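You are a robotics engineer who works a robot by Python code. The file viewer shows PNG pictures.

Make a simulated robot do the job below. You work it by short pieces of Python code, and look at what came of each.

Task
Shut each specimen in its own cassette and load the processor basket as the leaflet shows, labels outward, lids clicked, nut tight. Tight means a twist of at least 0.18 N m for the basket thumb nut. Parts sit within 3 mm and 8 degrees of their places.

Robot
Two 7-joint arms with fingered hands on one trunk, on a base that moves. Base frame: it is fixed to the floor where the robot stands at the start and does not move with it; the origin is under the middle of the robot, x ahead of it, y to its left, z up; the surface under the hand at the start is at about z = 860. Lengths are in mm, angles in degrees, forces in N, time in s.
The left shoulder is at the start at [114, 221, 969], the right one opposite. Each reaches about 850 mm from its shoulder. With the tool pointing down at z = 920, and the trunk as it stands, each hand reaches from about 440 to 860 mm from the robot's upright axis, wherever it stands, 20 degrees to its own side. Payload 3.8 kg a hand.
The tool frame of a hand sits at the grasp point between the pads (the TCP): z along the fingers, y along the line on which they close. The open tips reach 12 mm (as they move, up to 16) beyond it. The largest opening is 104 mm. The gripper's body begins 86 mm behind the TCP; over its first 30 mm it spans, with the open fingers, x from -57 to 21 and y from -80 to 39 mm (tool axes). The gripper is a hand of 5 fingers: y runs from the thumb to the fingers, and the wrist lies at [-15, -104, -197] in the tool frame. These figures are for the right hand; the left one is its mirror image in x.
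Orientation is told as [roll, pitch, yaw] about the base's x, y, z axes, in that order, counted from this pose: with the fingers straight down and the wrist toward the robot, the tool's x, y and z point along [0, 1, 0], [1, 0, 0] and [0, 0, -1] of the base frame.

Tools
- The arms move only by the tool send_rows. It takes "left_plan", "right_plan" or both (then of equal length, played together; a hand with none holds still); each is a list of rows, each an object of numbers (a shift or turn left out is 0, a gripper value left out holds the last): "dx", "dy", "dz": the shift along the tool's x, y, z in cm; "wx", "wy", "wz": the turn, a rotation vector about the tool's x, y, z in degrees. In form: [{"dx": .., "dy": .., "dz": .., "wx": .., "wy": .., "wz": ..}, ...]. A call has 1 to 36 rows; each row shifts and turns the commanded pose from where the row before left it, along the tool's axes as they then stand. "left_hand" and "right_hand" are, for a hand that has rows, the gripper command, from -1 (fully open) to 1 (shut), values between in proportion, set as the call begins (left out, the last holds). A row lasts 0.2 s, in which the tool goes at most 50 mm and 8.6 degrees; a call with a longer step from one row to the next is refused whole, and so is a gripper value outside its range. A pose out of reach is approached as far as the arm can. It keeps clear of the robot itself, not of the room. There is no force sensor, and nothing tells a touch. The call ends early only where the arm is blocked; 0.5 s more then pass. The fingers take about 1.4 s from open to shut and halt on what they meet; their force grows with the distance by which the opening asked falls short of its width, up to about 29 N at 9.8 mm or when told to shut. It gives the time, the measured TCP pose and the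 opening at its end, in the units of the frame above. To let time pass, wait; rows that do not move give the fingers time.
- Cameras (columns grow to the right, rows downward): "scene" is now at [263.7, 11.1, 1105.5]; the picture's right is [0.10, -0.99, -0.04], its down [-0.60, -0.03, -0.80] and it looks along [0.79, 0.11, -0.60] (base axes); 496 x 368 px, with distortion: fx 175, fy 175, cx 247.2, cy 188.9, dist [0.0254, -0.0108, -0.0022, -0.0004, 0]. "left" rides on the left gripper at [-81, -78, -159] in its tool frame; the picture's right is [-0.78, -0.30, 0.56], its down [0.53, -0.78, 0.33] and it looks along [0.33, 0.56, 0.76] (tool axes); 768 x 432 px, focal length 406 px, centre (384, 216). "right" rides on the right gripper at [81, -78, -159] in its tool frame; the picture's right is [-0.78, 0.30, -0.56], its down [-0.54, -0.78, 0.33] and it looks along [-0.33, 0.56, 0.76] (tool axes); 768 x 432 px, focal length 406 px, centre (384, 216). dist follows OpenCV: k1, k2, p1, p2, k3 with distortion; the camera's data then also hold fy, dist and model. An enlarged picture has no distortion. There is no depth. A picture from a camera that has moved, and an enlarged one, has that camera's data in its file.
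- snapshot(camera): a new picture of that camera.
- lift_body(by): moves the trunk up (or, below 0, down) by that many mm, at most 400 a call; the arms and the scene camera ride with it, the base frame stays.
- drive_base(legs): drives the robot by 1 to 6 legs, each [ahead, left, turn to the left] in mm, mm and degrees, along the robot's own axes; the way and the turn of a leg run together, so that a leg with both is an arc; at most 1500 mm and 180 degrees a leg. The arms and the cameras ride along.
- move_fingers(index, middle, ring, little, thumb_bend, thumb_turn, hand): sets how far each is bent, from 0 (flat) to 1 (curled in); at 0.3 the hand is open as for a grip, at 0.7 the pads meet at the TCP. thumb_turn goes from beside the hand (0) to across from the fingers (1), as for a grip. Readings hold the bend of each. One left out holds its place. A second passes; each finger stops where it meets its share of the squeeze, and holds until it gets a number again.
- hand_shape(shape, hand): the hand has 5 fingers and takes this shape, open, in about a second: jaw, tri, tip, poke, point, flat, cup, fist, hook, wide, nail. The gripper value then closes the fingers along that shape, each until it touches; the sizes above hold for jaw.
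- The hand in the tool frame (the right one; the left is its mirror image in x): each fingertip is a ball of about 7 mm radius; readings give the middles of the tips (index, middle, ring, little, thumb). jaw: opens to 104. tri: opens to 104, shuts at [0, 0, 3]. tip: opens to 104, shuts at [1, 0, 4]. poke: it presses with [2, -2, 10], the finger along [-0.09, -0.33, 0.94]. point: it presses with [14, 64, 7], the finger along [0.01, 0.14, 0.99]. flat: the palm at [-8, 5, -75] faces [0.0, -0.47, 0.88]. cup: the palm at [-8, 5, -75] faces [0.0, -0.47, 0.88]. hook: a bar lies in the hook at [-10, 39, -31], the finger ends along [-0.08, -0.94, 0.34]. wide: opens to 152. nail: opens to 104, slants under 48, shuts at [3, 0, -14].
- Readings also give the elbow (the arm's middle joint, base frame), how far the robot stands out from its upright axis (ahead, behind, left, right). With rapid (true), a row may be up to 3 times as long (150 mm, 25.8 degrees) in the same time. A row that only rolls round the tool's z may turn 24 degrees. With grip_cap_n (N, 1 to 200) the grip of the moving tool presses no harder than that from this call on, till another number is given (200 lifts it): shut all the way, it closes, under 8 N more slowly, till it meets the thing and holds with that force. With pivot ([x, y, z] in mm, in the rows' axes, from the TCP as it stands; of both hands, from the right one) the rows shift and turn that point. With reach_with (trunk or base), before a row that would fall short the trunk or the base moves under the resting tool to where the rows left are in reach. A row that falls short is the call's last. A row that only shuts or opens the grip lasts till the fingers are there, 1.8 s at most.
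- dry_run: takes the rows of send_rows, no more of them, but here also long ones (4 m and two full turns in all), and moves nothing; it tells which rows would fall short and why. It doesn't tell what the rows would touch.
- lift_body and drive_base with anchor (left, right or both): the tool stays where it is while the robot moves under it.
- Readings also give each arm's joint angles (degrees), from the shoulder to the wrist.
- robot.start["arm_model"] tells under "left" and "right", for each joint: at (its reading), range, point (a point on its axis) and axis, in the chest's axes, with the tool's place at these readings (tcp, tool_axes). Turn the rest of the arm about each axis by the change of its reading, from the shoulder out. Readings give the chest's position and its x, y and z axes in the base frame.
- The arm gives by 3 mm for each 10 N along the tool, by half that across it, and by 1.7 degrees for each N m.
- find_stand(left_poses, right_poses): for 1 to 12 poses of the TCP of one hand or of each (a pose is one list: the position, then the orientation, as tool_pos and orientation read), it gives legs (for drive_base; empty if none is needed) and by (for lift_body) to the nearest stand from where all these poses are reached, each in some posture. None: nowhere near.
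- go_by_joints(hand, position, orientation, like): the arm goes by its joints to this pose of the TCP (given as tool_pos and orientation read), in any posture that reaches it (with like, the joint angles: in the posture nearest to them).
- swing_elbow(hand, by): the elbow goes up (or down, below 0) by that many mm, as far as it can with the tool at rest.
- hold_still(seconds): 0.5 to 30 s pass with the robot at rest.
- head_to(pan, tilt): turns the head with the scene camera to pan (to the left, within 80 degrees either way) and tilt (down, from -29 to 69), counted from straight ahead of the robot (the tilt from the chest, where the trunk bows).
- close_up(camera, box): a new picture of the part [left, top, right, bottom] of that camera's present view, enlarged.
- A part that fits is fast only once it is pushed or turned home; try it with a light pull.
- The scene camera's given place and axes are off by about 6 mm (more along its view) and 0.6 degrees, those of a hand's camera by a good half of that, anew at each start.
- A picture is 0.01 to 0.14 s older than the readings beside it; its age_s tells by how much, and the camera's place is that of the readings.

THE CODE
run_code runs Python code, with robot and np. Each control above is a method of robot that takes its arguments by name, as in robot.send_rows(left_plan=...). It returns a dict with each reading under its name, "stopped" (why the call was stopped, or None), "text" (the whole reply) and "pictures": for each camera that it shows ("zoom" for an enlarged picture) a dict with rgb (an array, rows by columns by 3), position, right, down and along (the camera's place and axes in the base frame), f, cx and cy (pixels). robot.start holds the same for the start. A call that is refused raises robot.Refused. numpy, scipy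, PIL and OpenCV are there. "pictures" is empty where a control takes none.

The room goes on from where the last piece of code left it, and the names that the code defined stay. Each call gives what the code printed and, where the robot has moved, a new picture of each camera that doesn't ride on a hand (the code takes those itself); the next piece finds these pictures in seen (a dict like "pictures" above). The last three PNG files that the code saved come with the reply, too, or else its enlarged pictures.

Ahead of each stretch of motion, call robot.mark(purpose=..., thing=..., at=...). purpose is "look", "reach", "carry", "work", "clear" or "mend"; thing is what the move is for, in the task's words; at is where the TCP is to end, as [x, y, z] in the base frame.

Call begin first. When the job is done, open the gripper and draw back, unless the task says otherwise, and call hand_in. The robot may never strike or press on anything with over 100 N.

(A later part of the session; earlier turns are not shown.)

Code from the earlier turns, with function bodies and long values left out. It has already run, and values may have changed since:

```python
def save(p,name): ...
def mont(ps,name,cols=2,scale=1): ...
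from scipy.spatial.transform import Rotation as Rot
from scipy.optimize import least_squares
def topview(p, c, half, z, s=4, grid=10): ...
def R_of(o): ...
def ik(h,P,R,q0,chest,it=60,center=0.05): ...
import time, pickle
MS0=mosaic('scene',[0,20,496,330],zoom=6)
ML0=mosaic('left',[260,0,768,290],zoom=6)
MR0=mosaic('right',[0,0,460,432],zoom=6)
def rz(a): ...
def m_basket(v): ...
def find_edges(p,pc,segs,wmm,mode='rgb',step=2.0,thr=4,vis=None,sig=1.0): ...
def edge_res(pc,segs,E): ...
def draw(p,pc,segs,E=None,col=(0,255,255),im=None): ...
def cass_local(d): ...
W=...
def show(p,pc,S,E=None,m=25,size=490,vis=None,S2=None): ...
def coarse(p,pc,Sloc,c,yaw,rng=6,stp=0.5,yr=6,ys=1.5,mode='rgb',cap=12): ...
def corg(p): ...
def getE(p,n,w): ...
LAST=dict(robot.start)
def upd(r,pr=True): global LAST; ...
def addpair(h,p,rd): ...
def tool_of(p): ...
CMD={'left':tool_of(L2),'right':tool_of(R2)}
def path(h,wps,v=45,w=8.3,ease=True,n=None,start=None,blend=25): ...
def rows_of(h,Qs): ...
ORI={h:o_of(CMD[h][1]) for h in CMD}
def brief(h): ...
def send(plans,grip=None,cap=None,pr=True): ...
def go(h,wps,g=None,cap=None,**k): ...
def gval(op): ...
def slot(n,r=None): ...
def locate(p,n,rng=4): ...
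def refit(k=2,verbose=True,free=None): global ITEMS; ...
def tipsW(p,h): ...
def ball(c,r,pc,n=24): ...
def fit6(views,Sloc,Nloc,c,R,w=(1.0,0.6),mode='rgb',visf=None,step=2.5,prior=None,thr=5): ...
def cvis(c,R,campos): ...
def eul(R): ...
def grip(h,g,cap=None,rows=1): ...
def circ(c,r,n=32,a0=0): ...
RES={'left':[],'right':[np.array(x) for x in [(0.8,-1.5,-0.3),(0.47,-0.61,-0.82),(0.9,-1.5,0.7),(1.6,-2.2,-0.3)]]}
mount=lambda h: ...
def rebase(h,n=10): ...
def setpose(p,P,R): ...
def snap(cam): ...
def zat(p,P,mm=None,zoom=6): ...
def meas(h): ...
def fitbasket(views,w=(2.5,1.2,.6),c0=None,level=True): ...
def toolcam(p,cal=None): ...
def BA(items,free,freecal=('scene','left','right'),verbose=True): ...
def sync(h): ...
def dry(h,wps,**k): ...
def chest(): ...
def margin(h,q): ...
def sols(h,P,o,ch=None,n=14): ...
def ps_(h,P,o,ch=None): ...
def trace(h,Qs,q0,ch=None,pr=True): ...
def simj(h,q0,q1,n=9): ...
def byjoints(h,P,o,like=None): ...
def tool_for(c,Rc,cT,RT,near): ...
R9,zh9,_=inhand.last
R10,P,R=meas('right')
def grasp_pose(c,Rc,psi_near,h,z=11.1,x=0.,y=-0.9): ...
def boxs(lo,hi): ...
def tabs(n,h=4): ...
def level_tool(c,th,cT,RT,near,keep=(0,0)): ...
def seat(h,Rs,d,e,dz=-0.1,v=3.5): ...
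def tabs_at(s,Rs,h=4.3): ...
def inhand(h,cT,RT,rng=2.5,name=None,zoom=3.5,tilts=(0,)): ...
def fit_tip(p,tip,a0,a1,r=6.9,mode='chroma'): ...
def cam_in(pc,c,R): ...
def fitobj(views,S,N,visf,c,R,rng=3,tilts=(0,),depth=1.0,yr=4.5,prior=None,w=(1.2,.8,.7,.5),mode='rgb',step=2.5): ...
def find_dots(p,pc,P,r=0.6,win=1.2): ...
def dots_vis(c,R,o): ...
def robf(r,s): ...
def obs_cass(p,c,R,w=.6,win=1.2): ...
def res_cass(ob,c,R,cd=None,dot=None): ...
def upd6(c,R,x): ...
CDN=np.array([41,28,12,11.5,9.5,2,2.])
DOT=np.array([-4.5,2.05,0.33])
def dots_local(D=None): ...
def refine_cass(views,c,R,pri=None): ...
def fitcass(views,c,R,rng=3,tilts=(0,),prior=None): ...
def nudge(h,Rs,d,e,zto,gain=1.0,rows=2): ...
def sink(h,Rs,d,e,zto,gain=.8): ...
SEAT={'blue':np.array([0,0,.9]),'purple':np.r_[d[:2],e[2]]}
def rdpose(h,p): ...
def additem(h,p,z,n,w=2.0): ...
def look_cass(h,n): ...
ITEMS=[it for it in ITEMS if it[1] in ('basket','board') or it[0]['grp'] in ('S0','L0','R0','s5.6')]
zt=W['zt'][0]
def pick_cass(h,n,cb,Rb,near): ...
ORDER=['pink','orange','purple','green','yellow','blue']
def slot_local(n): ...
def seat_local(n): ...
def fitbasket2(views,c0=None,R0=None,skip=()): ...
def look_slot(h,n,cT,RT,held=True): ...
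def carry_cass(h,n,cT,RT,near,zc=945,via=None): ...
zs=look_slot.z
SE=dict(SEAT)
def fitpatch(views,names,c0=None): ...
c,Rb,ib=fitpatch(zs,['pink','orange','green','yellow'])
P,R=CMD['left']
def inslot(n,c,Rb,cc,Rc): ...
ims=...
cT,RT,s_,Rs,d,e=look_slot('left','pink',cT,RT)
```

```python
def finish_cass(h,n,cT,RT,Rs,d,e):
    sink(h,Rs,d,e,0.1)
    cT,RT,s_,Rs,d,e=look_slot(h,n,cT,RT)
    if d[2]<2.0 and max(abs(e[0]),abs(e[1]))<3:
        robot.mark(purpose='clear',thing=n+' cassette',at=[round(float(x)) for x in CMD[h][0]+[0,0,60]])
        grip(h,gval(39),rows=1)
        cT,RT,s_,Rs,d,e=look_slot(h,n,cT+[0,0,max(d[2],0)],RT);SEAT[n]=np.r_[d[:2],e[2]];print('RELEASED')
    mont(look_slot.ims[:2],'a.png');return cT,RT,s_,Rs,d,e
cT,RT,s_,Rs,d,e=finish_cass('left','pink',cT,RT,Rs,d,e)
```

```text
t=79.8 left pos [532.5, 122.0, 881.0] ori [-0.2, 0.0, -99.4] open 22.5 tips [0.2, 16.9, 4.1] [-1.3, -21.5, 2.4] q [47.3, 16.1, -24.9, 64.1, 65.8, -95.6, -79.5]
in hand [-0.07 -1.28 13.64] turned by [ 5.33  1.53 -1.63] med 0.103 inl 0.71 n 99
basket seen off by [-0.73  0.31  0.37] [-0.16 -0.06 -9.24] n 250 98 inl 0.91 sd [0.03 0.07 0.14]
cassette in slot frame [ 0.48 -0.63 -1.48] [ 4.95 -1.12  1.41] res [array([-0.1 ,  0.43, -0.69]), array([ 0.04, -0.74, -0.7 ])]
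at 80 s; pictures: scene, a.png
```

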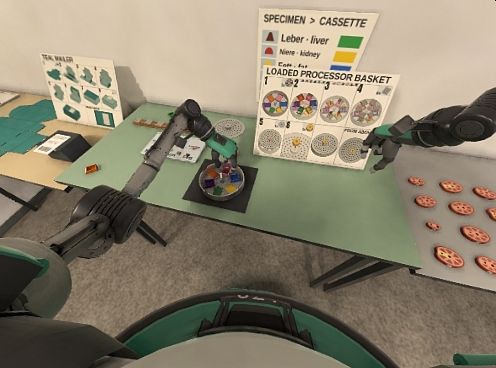

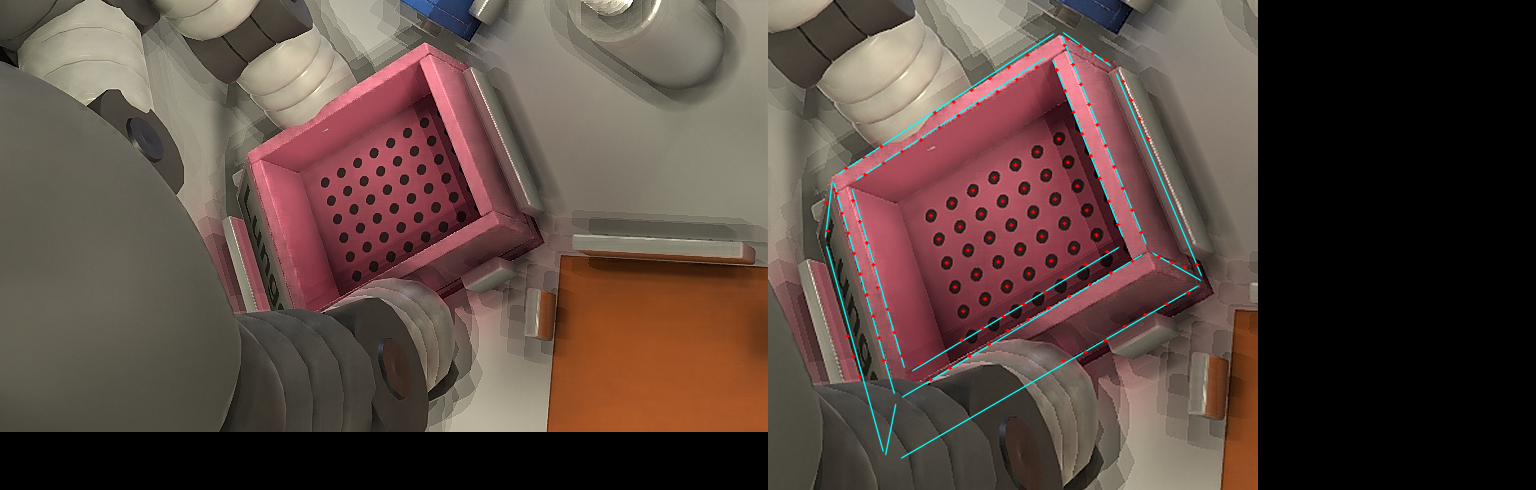

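```python
def fitcass(views,c,R,rng=3,tilts=(0,),prior=None):
    S,N=cass_local(CDN);c=np.array(c,float);out=[refine_cass(views,c,R,prior)]
    if out[0][2]['inl']<.88 or out[0][2]['dmed']>.04 or rng>2.6:
        c1,R1,i=fitobj(views,S,N,cvis,c,R,rng,tilts,1.,prior=prior,w=(1.2,.8));out.append(refine_cass(views,c1,R1,prior))
    return max(out,key=lambda o:o[2]['inl']*o[2]['n']+(o[2]['nd']*.5 if o[2]['dmed']<.05 else 0))
def inhand(h,cT,RT,rng=2.5,zoom=3.5,tilts=(0,)):
    p,P,R=meas(h);z=zat(p,P+R@cT,zoom=zoom);c,Rc,i=fitcass([z],P+R@cT,R@RT,rng=rng,tilts=tilts)
    if i['inl']<0.8: c,Rc,i=fitcass([z],P+R@cT,R@RT,rng=3,tilts=(-5,0,5))
    cT2,RT2=R.T@(c-P),R.T@Rc
    print('in hand',cT2,'turned by',Rot.from_matrix(RT2@RT.T).as_rotvec(degrees=True),'med',round(i['med'],3),'inl',round(i['inl'],2),'n',i['n'],i['nd'],round(i['dmed'],3))
    inhand.last=(p,z,i);return cT2,RT2
P,R=CMD['left'];cT=np.array([-.67,-1.47,12.9]);RT=R.T@Rs
cT,RT,s_,Rs,d,e=look_slot('left','pink',cT,RT)
mont(look_slot.ims[:2],'a.png')
```

```text
in hand [-0.72 -1.72 12.45] turned by [-0.08  0.38  0.19] med 0.069 inl 0.76 n 99 42 0.014
basket seen off by [-0.73  0.32  0.38] [-0.15 -0.06 -9.24] n 249 98 inl 0.92 sd [0.03 0.07 0.14]
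cassette in slot frame [-0.16 -0.2  -0.3 ] [-0.08 -0.38 -0.2 ] res [array([-0.1 ,  0.43, -0.69]), array([ 0.04, -0.74, -0.7 ])]
at 80 s; pictures: a.png
```

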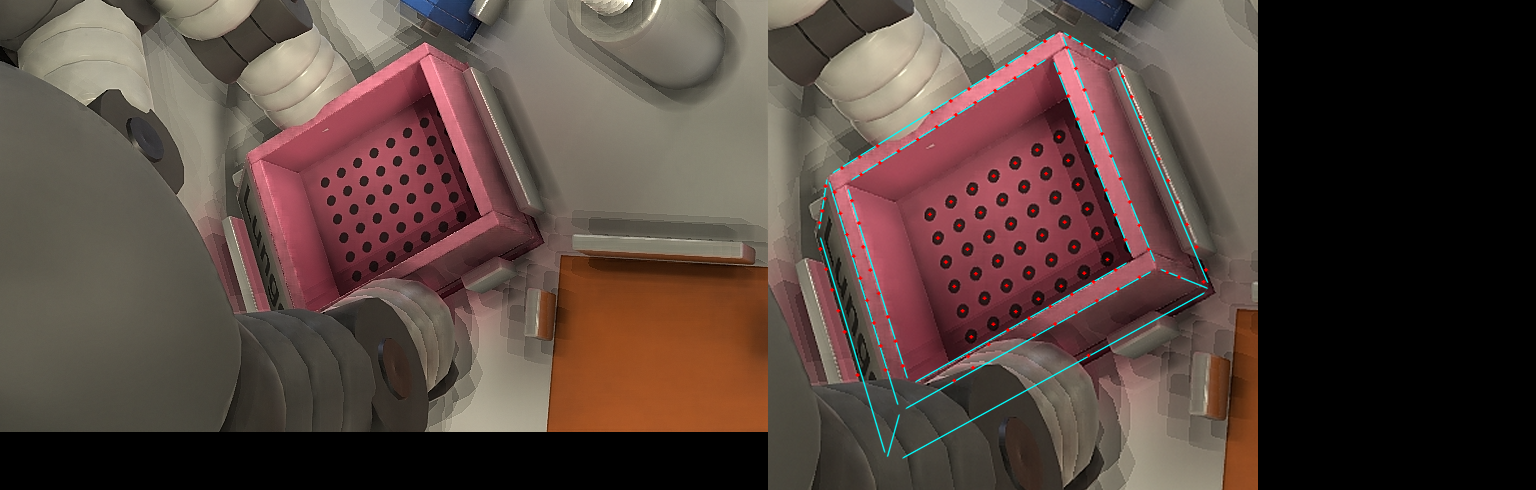

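```python
robot.mark(purpose='clear',thing='pink cassette',at=[532,122,940])
grip('left',gval(39),rows=1)
cT,RT,s_,Rs,d,e=look_slot('left','pink',cT,RT);SEAT['pink']=np.r_[d[:2],e[2]]
additem('left',inhand.last[0],look_slot.z[1],'basket')
S14=snap('scene');z=zat(S14,[503,637,866])
W['orange']=np.array([503,637,127.])
co,Ro,i=fitobj([z],*cass_local(CDN),cvis,[503,637,zt],rz(127),rng=6,yr=7.5,prior=[5,5,.05,.05,.05,8]);print(co,eul(Ro),i['inl'])
W['orange']=np.r_[co[:2],eul(Ro)[2]]
mont(i['ims']+look_slot.ims[1:2],'a.png')
c=W['orange'];P0=CMD['left'][0]
wps=[(P0+[0,0,62],ORI['left']),([c[0],c[1]-10,940],c[2]-90),([c[0],c[1],900],c[2]-90),([c[0],c[1],892],c[2]-90)];dry('left',wps,blend=22)
```

```text
t=81.3 left pos [532.4, 122.1, 881.0] ori [-0.2, 0.0, -99.4] open 39.1 tips [0.3, 26.1, 4.3] [-0.5, -28.3, 3.7] q [47.3, 16.1, -24.9, 64.1, 65.8, -95.6, -79.5]
in hand [-0.5  -1.54 12.69] turned by [ 0.26  0.1  -0.15] med 0.065 inl 0.83 n 115 42 0.013
basket seen off by [-0.66  0.29  0.4 ] [-0.16 -0.09 -9.27] n 269 98 inl 0.9 sd [0.03 0.07 0.14]
cassette in slot frame [-0.03 -0.34 -0.59] [ 0.19 -0.45 -0.02] res [array([-0.17,  0.46, -0.79]), array([-0.06, -0.64, -0.7 ])]
[501.23 635.96 860.79] [  0.02  -0.03 125.35] 0.6410256410256411
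left 20 rows: every row is in reach
at 81 s; pictures: scene, a.png
```

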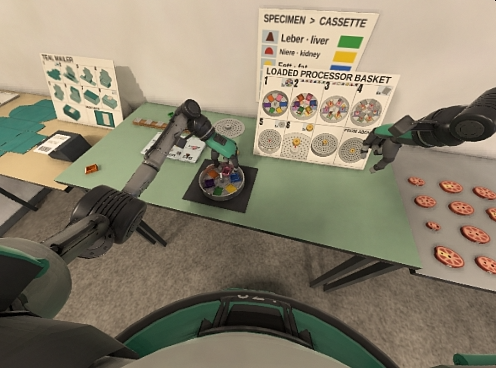

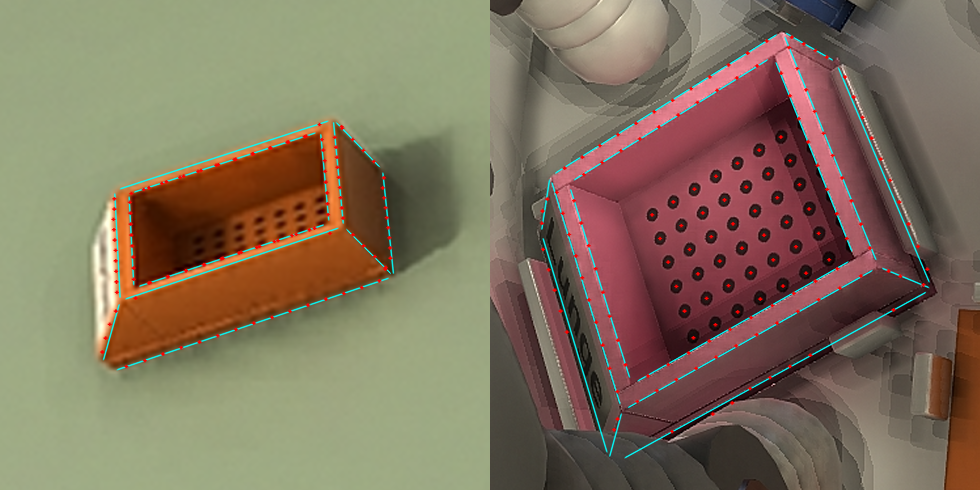

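```python
DOT[2]=0.42;SEAT['pink']=np.array([-.25,-.15,-.1])
robot.mark(purpose='reach',thing='orange cassette',at=[501,636,873])
go('left',wps,blend=22,g=gval(41))
cb,Rb=look_cass('left','orange');p,z,i=look_cass.last
mont([p]+i['ims'],'a.png')
```

```text
t=85.8 left pos [499.4, 637.2, 891.4] ori [0.2, 0.4, 35.3] open 39.0 tips [0.3, 26.1, 4.3] [-0.5, -28.3, 3.7] q [23.7, 41.3, 18.6, 68.4, 24.9, -66.7, 7.1]
orange [503.24 634.46 860.92] [ -0.09   0.39 125.35] W [501.23 635.96 125.35] inl 0.94 42 0.008 res [array([-1.85,  0.68, -0.41]), array([-1.83,  1.24, -0.6 ])]
at 86 s; pictures: scene, a.png
```

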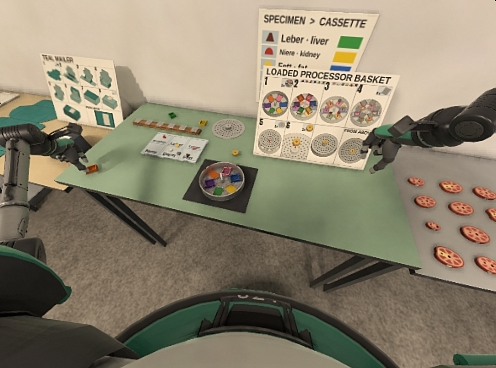

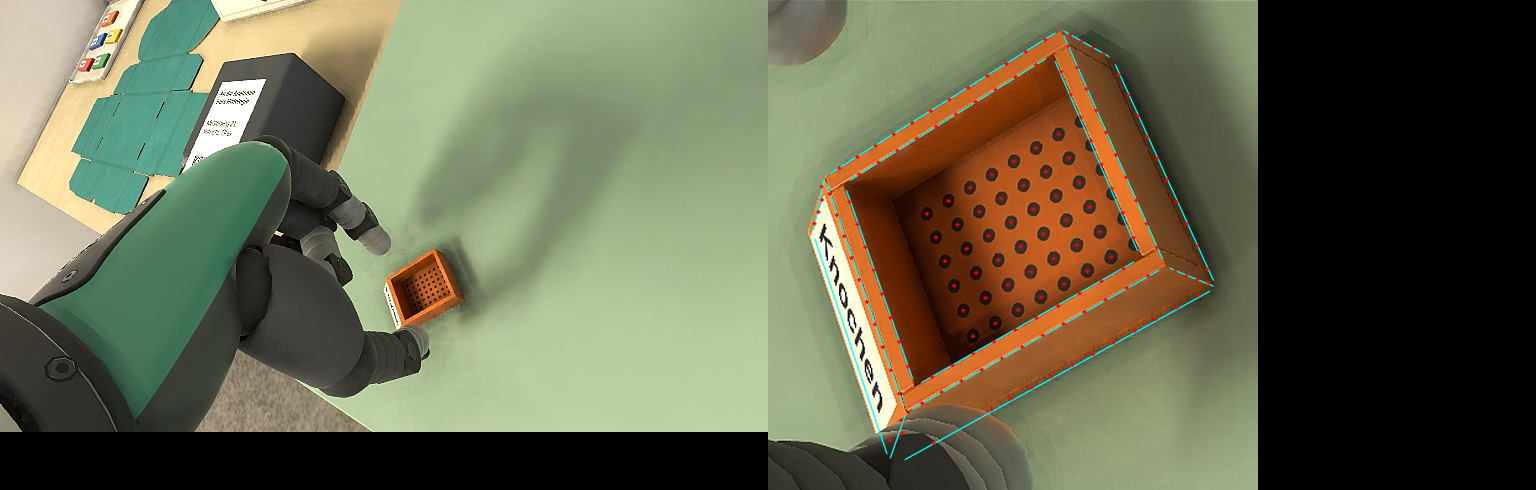

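```python
cT,RT=pick_cass('left','orange',cb,Rb,35)
if cT[2]<13 and inhand.last[2]['inl']>.75:
    carry_cass('left','orange',cT,RT,-39,zc=925)
    cT,RT,s_,Rs,d,e=look_slot('left','orange',cT,RT)
    mont(look_slot.ims,'a.png')
```

```text
t=86.7 left pos [501.0, 635.2, 872.3] ori [0.1, 0.1, 35.4] open 39.0 tips [0.3, 26.1, 4.3] [-0.5, -28.3, 3.7] q [23.6, 40.3, 18.1, 66.1, 24.4, -63.7, 6.7]
t=88.4 left pos [500.2, 636.7, 872.1] ori [0.1, 0.1, 35.4] open 22.4 tips [-0.6, 18.1, 4.0] [0.5, -21.0, 3.3] q [23.3, 40.3, 18.2, 66.4, 24.5, -63.8, 6.8]
in hand [-1.08 -1.34 11.94] turned by [-0.53 -0.4   0.16] med 0.081 inl 0.95 n 101 42 0.015
t=91.7 left pos [515.3, 168.6, 890.0] ori [0.0, -0.1, -39.2] open 21.8 tips [0.1, 16.9, 4.3] [0.5, -21.0, 3.3] q [22.6, 24.0, -14.0, 101.3, 41.8, -77.8, -19.3]
in hand [-1.07 -1.21 12.31] turned by [-0.23  0.26 -0.48] med 0.063 inl 0.91 n 98 42 0.01
basket seen off by [ 1.57  0.85 -0.48] [-0.06  0.21 -9.28] n 445 160 inl 0.77 sd [0.06 0.02 0.11]
cassette in slot frame [-1.67  0.5   8.74] [-0.92 -0.02  0.4 ] res [array([-3.41, -0.99,  2.37]), array([-2.05, -1.6 ,  0.44])]
at 92 s; pictures: scene, a.png
```

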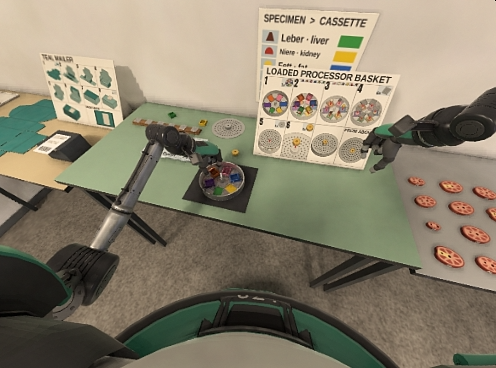

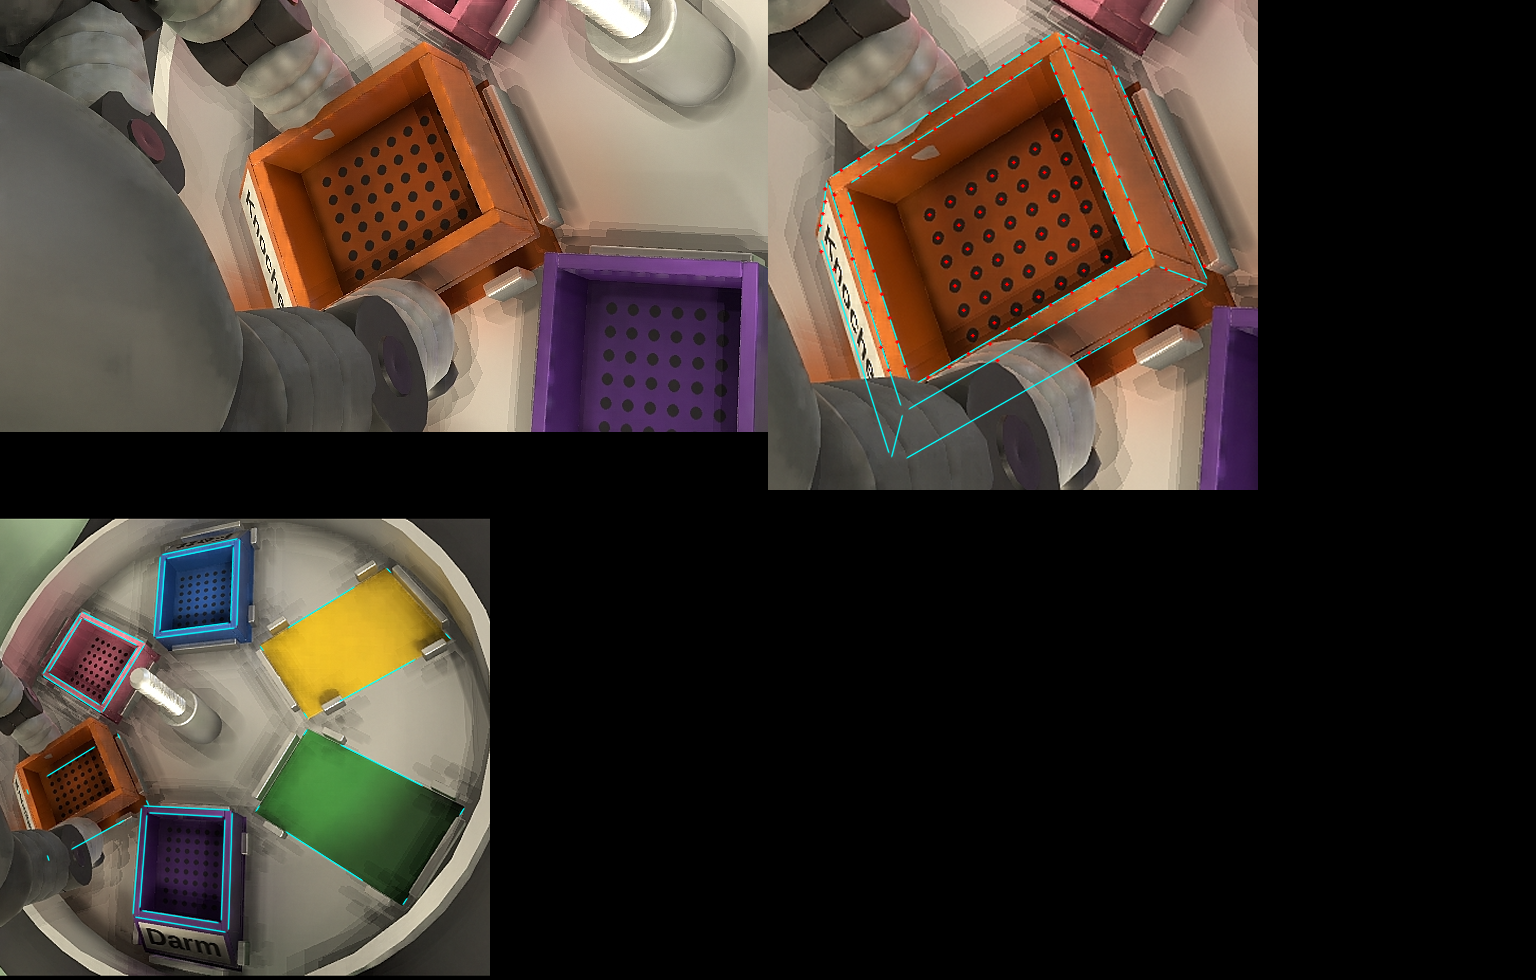

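```python
def place_cass(h,n,cT,RT,Rs,d,e):
    if np.abs(d[:2]).max()>0.7:
        nudge(h,Rs,d,e,5.9,gain=.8)
        cT,RT,s_,Rs,d,e=look_slot(h,n,cT,RT)
    if np.abs(d[:2]).max()>1.3: print('HOLD');mont(look_slot.ims,'a.png');return cT,RT,None,Rs,d,e
    return finish_cass(h,n,cT,RT,Rs,d,e)
cT,RT,s_,Rs,d,e=place_cass('left','orange',cT,RT,Rs,d,e)
```

```text
t=92.5 left pos [517.0, 169.8, 886.7] ori [0.0, -0.1, -39.2] open 21.8 tips [0.1, 16.9, 4.3] [0.5, -21.0, 3.3] q [22.7, 23.9, -14.1, 100.5, 41.9, -77.2, -19.8]
in hand [-1.02 -1.15 12.44] turned by [ 0.   -0.06  0.04] med 0.066 inl 0.91 n 101 42 0.008
basket seen off by [-0.14  1.26 -0.42] [-0.07  0.24 -9.7 ] n 438 158 inl 0.79 sd [0.06 0.02 0.11]
cassette in slot frame [ 0.5  -1.18  5.74] [-0.93  0.02  0.38] res [array([-1.6 ,  0.58,  1.65]), array([-1.51, -1.17, -0.02])]
t=93.6 left pos [516.1, 169.8, 880.1] ori [0.1, -0.1, -39.7] open 21.7 tips [0.1, 16.9, 4.3] [-1.5, -21.1, 2.8] q [22.3, 24.0, -14.2, 99.9, 42.2, -76.5, -20.7]
in hand [-0.99 -1.13 12.45] turned by [ 0.04  0.29 -0.12] med 0.081 inl 0.79 n 101 42 0.009
basket seen off by [-0.41  0.72 -0.16] [-0.1   0.23 -9.54] n 416 156 inl 0.85 sd [0.06 0.02 0.1 ]
cassette in slot frame [ 0.75 -0.26 -0.15] [-0.87 -0.3   0.04] res [array([-0.68, -1.13,  0.82]), array([-1.43, -1.47, -0.98])]
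t=95.3 left pos [515.9, 169.9, 880.1] ori [0.1, -0.1, -39.7] open 37.7 tips [-0.2, 27.5, 4.0] [0.3, -27.9, 2.9] q [22.3, 24.0, -14.2, 100.0, 42.2, -76.5, -20.7]
in hand [-1.02 -1.32 12.56] turned by [ 1.1  -0.05  0.45] med 0.085 inl 0.84 n 114 42 0.012
basket seen off by [-0.12  0.67 -0.17] [-0.12  0.28 -9.52] n 439 156 inl 0.83 sd [0.06 0.02 0.1 ]
cassette in slot frame [ 0.57  0.16 -0.22] [ 0.21 -0.29 -0.43] res [array([-0.85, -1.1 ,  0.85]), array([-1.63, -1.37, -0.98])]
RELEASED
at 95 s; pictures: scene, a.png
```

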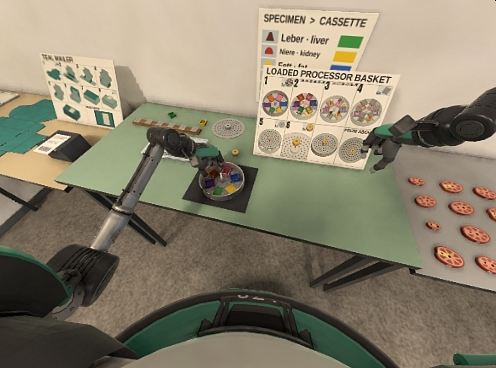

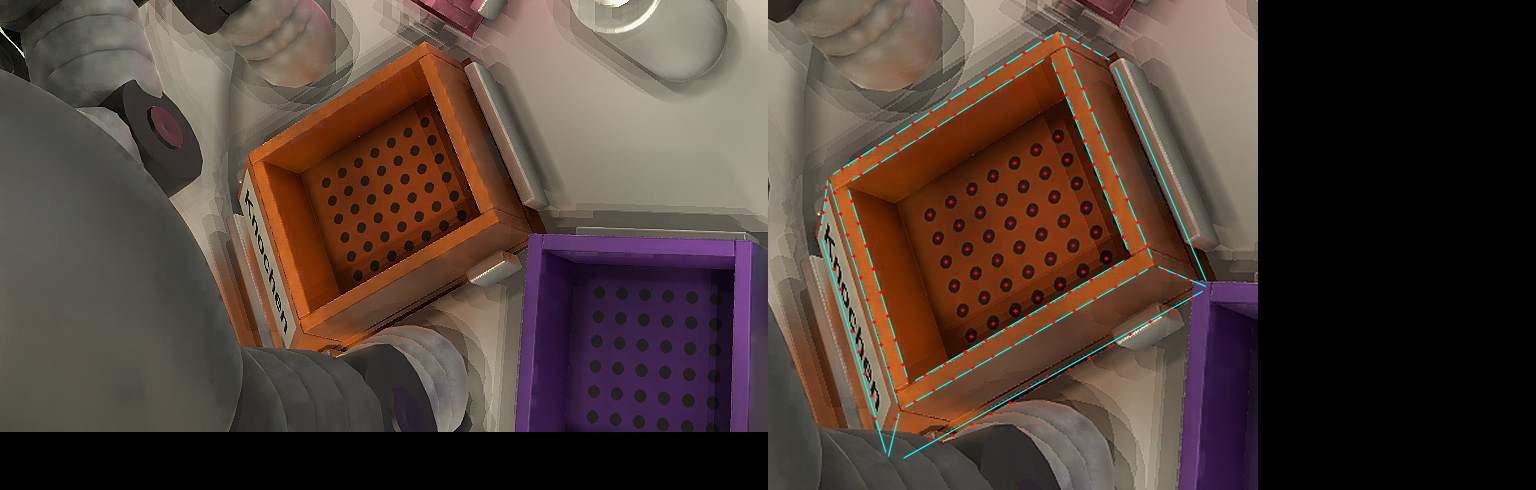

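```python
ims=[]
for p in (R9,R10):
    pc=corg(p);im=np.ascontiguousarray(np.asarray(p['rgb']).astype(np.uint8)).copy()
    for x,col in ((0,(255,0,0)),(100,(0,255,0)),(200,(0,255,255))):
        for y in (-100,0,100):
            S=np.array([[[x,y,z],[x,y,z+100]] for z in range(300,1100,100)],float)
            S=np.array([s for s in S if ((s-pc['position'])@pc['along']).min()>60])
            if y==0 and len(S): draw(p,pc,S,col=col,im=im)
        S=np.array([[[x,y,860],[x,y+50,860]] for y in range(-200,200,50)],float);S=np.array([s for s in S if ((s-pc['position'])@pc['along']).min()>60])
        draw(p,pc,S,col=col,im=im)
    ims.append(im)
mont(ims,'a.png',cols=1,scale=1.7)
print(LAST['stands out'],LAST['chest position'],LAST['trunk travel left (down, up)'])
```

```text
[574.0, 316.0, 404.0, 574.0] [-10.4, 0.4, 1232.1] [-304.0, 153.0]
at 95 s; pictures: a.png
```

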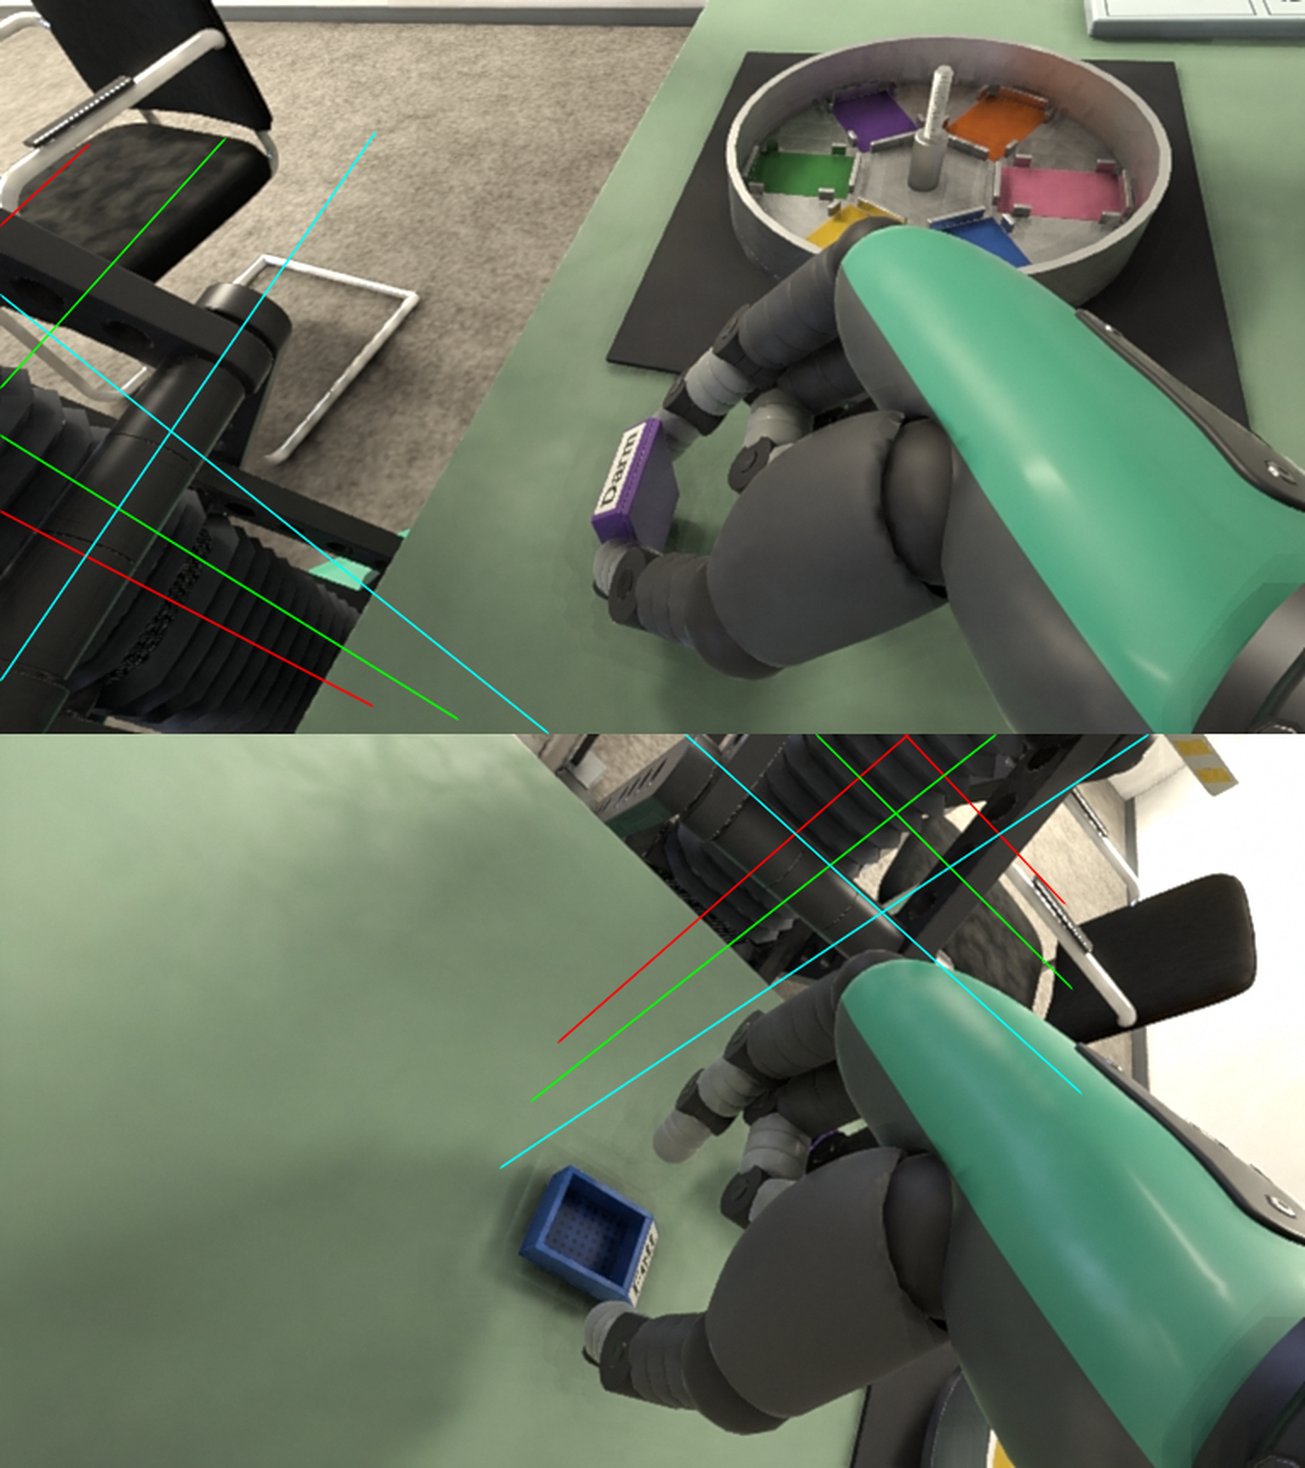

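```python
R15=snap('right');save(R15,'a.png')
im=MS0['rgb'][230:660,2180:2960];mont([im],'b.png',cols=1,scale=1.95)
```

```text
at 95 s; pictures: a.png, b.png
```

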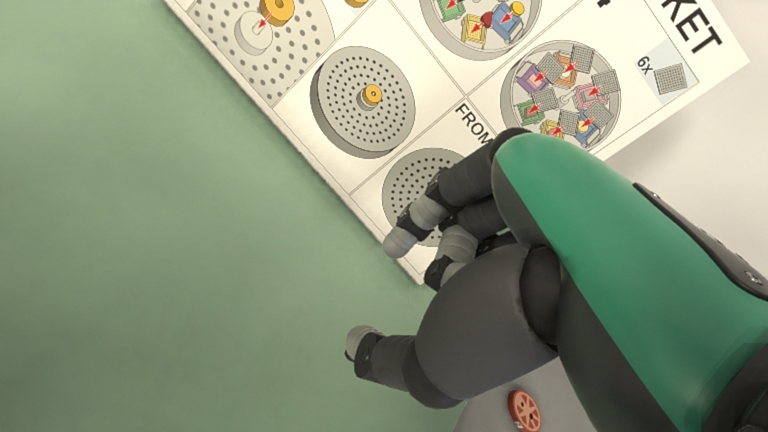

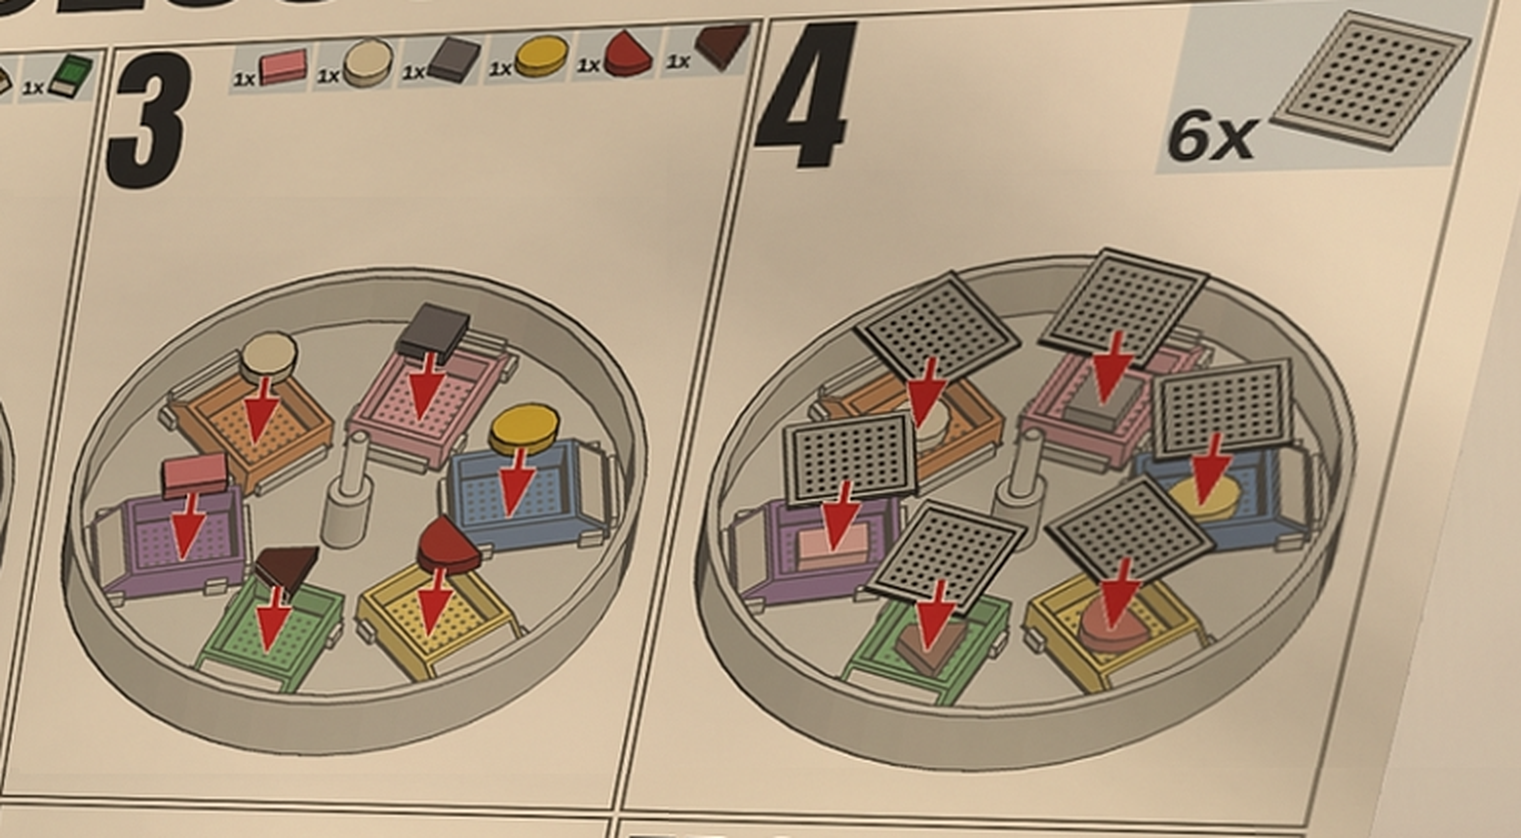

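```python
zd_=W['board'][2];print(zd_)
SP0={'gut':(650,280),'liver':(604,293),'lung':(615,333),'bone':(629,370),'fat':(657,355),'kidney':(708,425)}
zbo=[it[0] for it in ITEMS if it[1]=='board' and it[0]['cam']=='left'][-1]
mont([topview(corg(ML0),c,15,zd_+5,s=12,grid=5) for c in SP0.values()]+[topview(corg(MR0),SP0[n],15,zd_+5,s=12,grid=5) for n in ('gut','liver','fat')]+[topview(corg(zbo),SP0[n],15,zd_+5,s=12,grid=5) for n in ('liver','lung','bone')],'a.png',cols=4)
mont([topview(corg(ML0),(785,430),(50,150),877,s=5),topview(corg(MS0),(785,460),(50,150),877,s=5)],'b.png',cols=1)
mont([MS0['rgb'][760:860,900:1200]],'c.png',cols=1,scale=5)
```

```text
870.8822496659262
at 95 s; pictures: a.png, b.png, c.png
```

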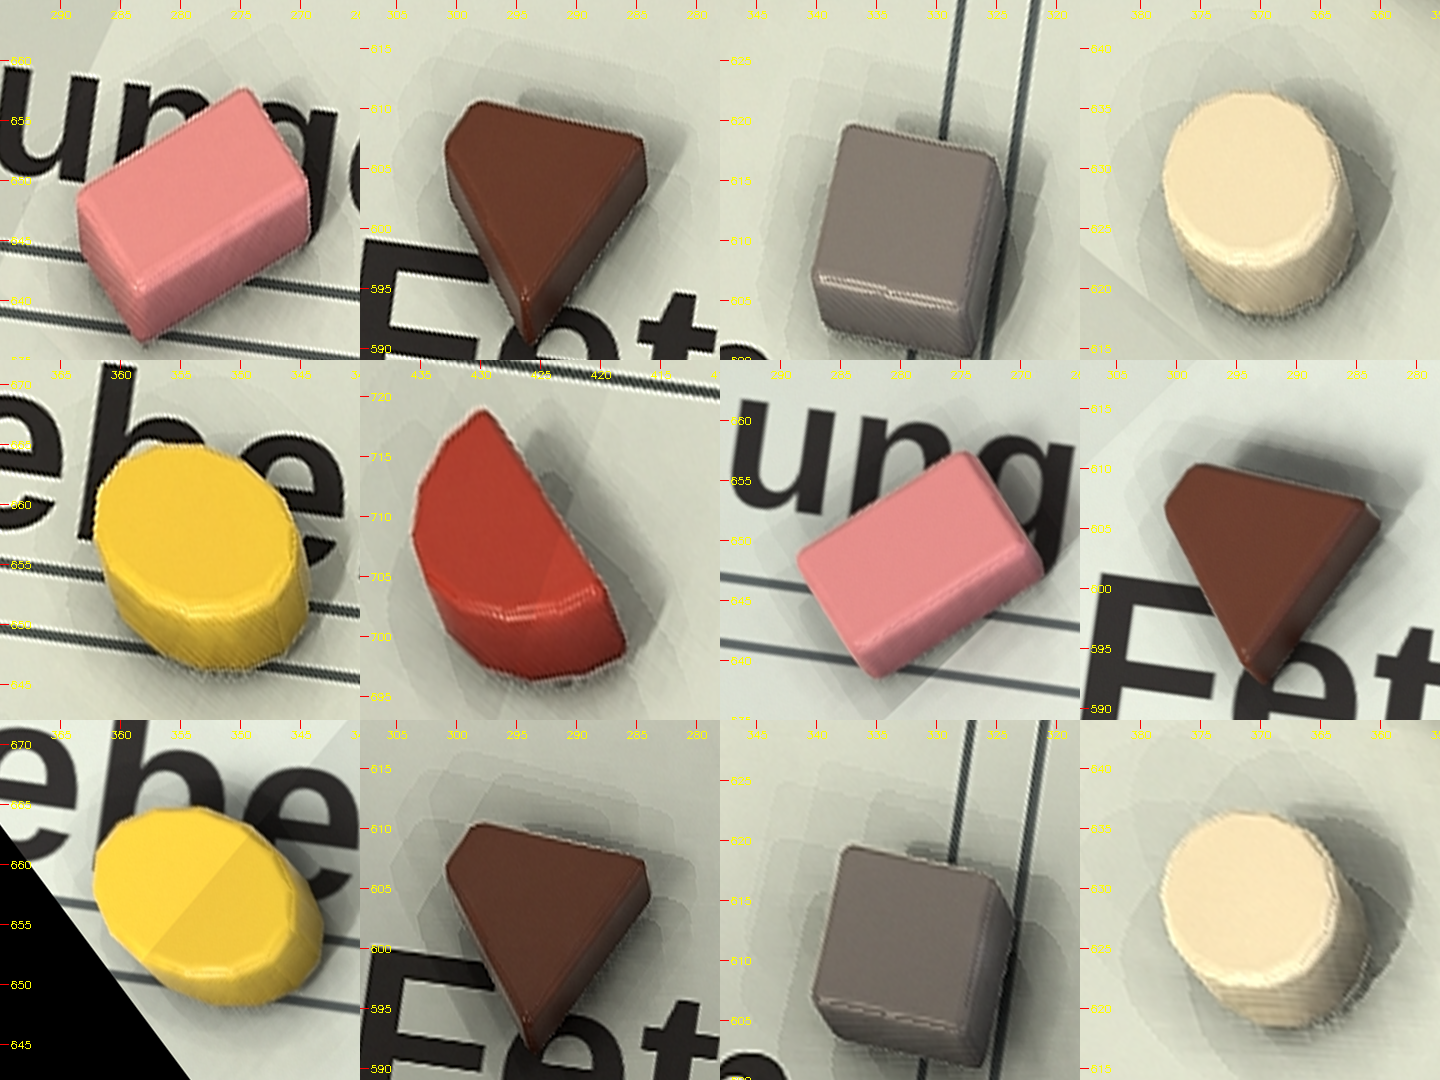

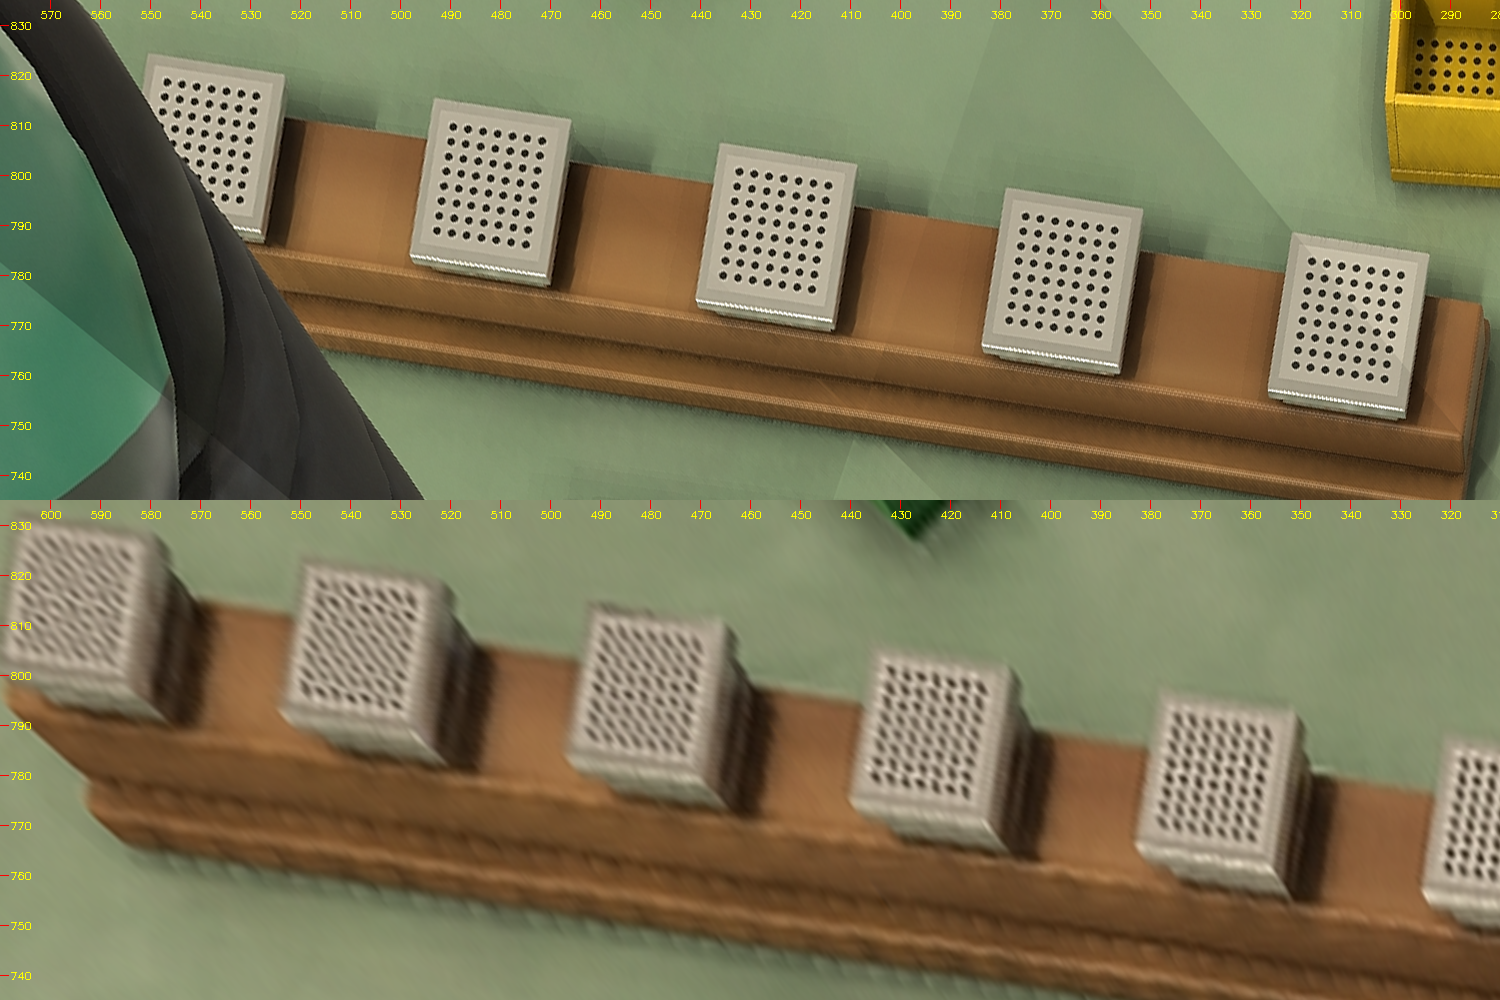

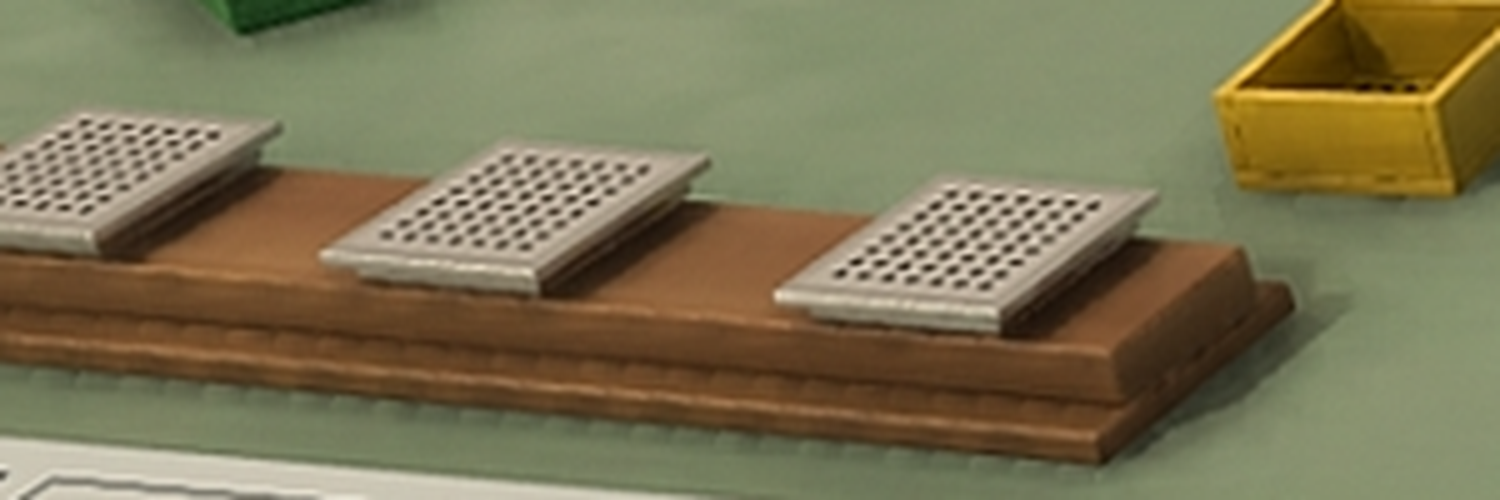

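```python
SPEC={'gut':([649.3,279.0],122.5,'purple'),'liver':([603.8,293.3],144.3,'green'),'lung':([612,332.5],-10,'pink'),'bone':([629.3,370.7],50.6,'orange'),'fat':([657.7,354],57,'blue'),'kidney':([708.8,428.5],212.8,'yellow')}
LIDS=[np.array([771+9.05*k,310.5+57.3*k]) for k in range(6)]
def chest_at(bx,by,hd,dz=0):
    cp,cR=chest();return (np.array([bx,by,0])+rz(hd)@(cp+[0,0,dz]),rz(hd)@cR)
def sp(n,z=885): return np.r_[slot(n)[0][:2],z]
POSES={'green pick':([889,460,873],-43.4),'green place':(sp('green'),80.6),'yellow pick':([839,288,873],-93.9),'yellow place':(sp('yellow'),-219.4),
 'yellow pick2':([839,288,873],86.1),'yellow place2':(sp('yellow'),-39.4),'lid5':([*LIDS[5],882],-99),'lid0':([*LIDS[0],882],-99),
 'purple':(sp('purple'),20.6),'blue':(sp('blue'),20.6),'pink':(sp('pink'),-99.4),'green':(sp('green'),-99.4),'orange':(sp('orange'),-39.4),
 'gut':([649,279,880],32.5),'kidney':([709,428,880],-57),'liver':([604,293,880],-125.7),'cover':([817,166,880],-40),'nut+':([484,132,925],40),'nut-':([484,132,925],-140)}
def best_margin(h,P,ps,ch,hd):
    best=-1;rel=ps-hd
    for seed in ([25,30,-20,100,30,-75,np.clip(20+rel*.9,-150,150)],[65,35,-80,90,-50 if rel<-50 else 60,-70,np.clip(30+rel*.9,-150,150)]):
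        q,ok=ik(h,P,R_of([0,0,ps]),seed,ch,it=45,center=.2)
        if ok: best=max(best,margin(h,q))
        if best>15: break
    return round(best)
print(list(POSES))
t0=time.time()
for hd in (0,-15,-30):
  for bx,by in ((170,120),(200,200),(230,280),(150,250),(220,150)):
    ch=chest_at(bx,by,hd);print(hd,bx,by,'sh',np.round(ch[0]+ch[1]@[39.6,221,0])[:2],[best_margin('left',P,ps,ch,hd) for P,ps in POSES.values()])
print(time.time()-t0)
```

```text
['green pick', 'green place', 'yellow pick', 'yellow place', 'yellow pick2', 'yellow place2', 'lid5', 'lid0', 'purple', 'blue', 'pink', 'green', 'orange', 'gut', 'kidney', 'liver', 'cover', 'nut+', 'nut-']
0 170 120 sh [199. 341.] [-1, -1, -1, 9, -1, 8, -1, 10, 7, 5, 25, 15, 11, 16, 35, 12, 29, 5, 15]
0 200 200 sh [229. 421.] [-1, -1, -1, 8, -1, 16, -1, 23, 7, 4, 26, 18, 13, 15, 37, 13, 23, 7, 17]
0 230 280 sh [259. 501.] [38, -1, -1, -1, -1, 19, -1, 26, 9, 3, 24, 25, 20, 9, 38, 15, 16, 2, 20]
0 150 250 sh [179. 471.] [-1, -1, -1, -1, -1, 23, -1, -1, 4, 7, 24, 27, 27, 18, 38, 14, -1, 4, 17]
0 220 150 sh [249. 371.] [20, -1, -1, 10, 18, 6, -1, 21, 7, 6, 25, 9, 5, 17, 37, 14, 31, 6, 17]
-15 170 120 sh [255. 326.] [-1, -1, -1, 9, 19, -1, -1, 21, -1, 7, 23, 5, -1, 20, 43, 17, 48, 5, 16]
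-15 200 200 sh [285. 406.] [47, -1, 28, 11, 14, 9, -1, 24, 9, 6, 24, 8, 4, 13, 39, 19, 41, 2, 17]
-15 230 280 sh [315. 486.] [48, -1, 31, 8, 11, 22, 16, 27, 7, 3, 30, 16, 12, 6, 29, 20, 34, 3, 18]
-15 150 250 sh [235. 456.] [27, -1, -1, 6, -1, 22, -1, 26, 6, 5, 30, 21, 17, 15, 43, 17, 31, 5, 16]
-15 220 150 sh [305. 356.] [46, -1, 26, 10, 12, -1, -1, 23, -1, 8, 16, -1, -1, 13, 39, 20, 45, 5, 17]
-30 170 120 sh [306. 297.] [44, -1, 26, 8, 15, -1, -1, 26, -1, 9, 12, -1, -1, 10, 35, 23, 50, -1, 12]
-30 200 200 sh [336. 377.] [54, -1, 30, 11, 11, -1, 15, 30, 4, 6, 13, -1, -1, 10, 31, 26, 47, 2, 15]
-30 230 280 sh [366. 457.] [56, -1, 33, 11, 7, 15, 22, 32, 7, 4, 19, 6, 4, 7, 19, 23, 44, -1, 19]
-30 150 250 sh [286. 427.] [52, -1, 31, 9, 15, 12, -1, 28, 7, 5, 27, 10, 6, 14, 38, 24, 49, 4, 18]
-30 220 150 sh [356. 327.] [53, -1, 30, 11, 11, -1, -1, 30, -1, 7, 5, -1, -1, 3, 28, 23, 40, -1, 6]
4.008809804916382
at 95 s; pictures: none, as the robot has not moved
```

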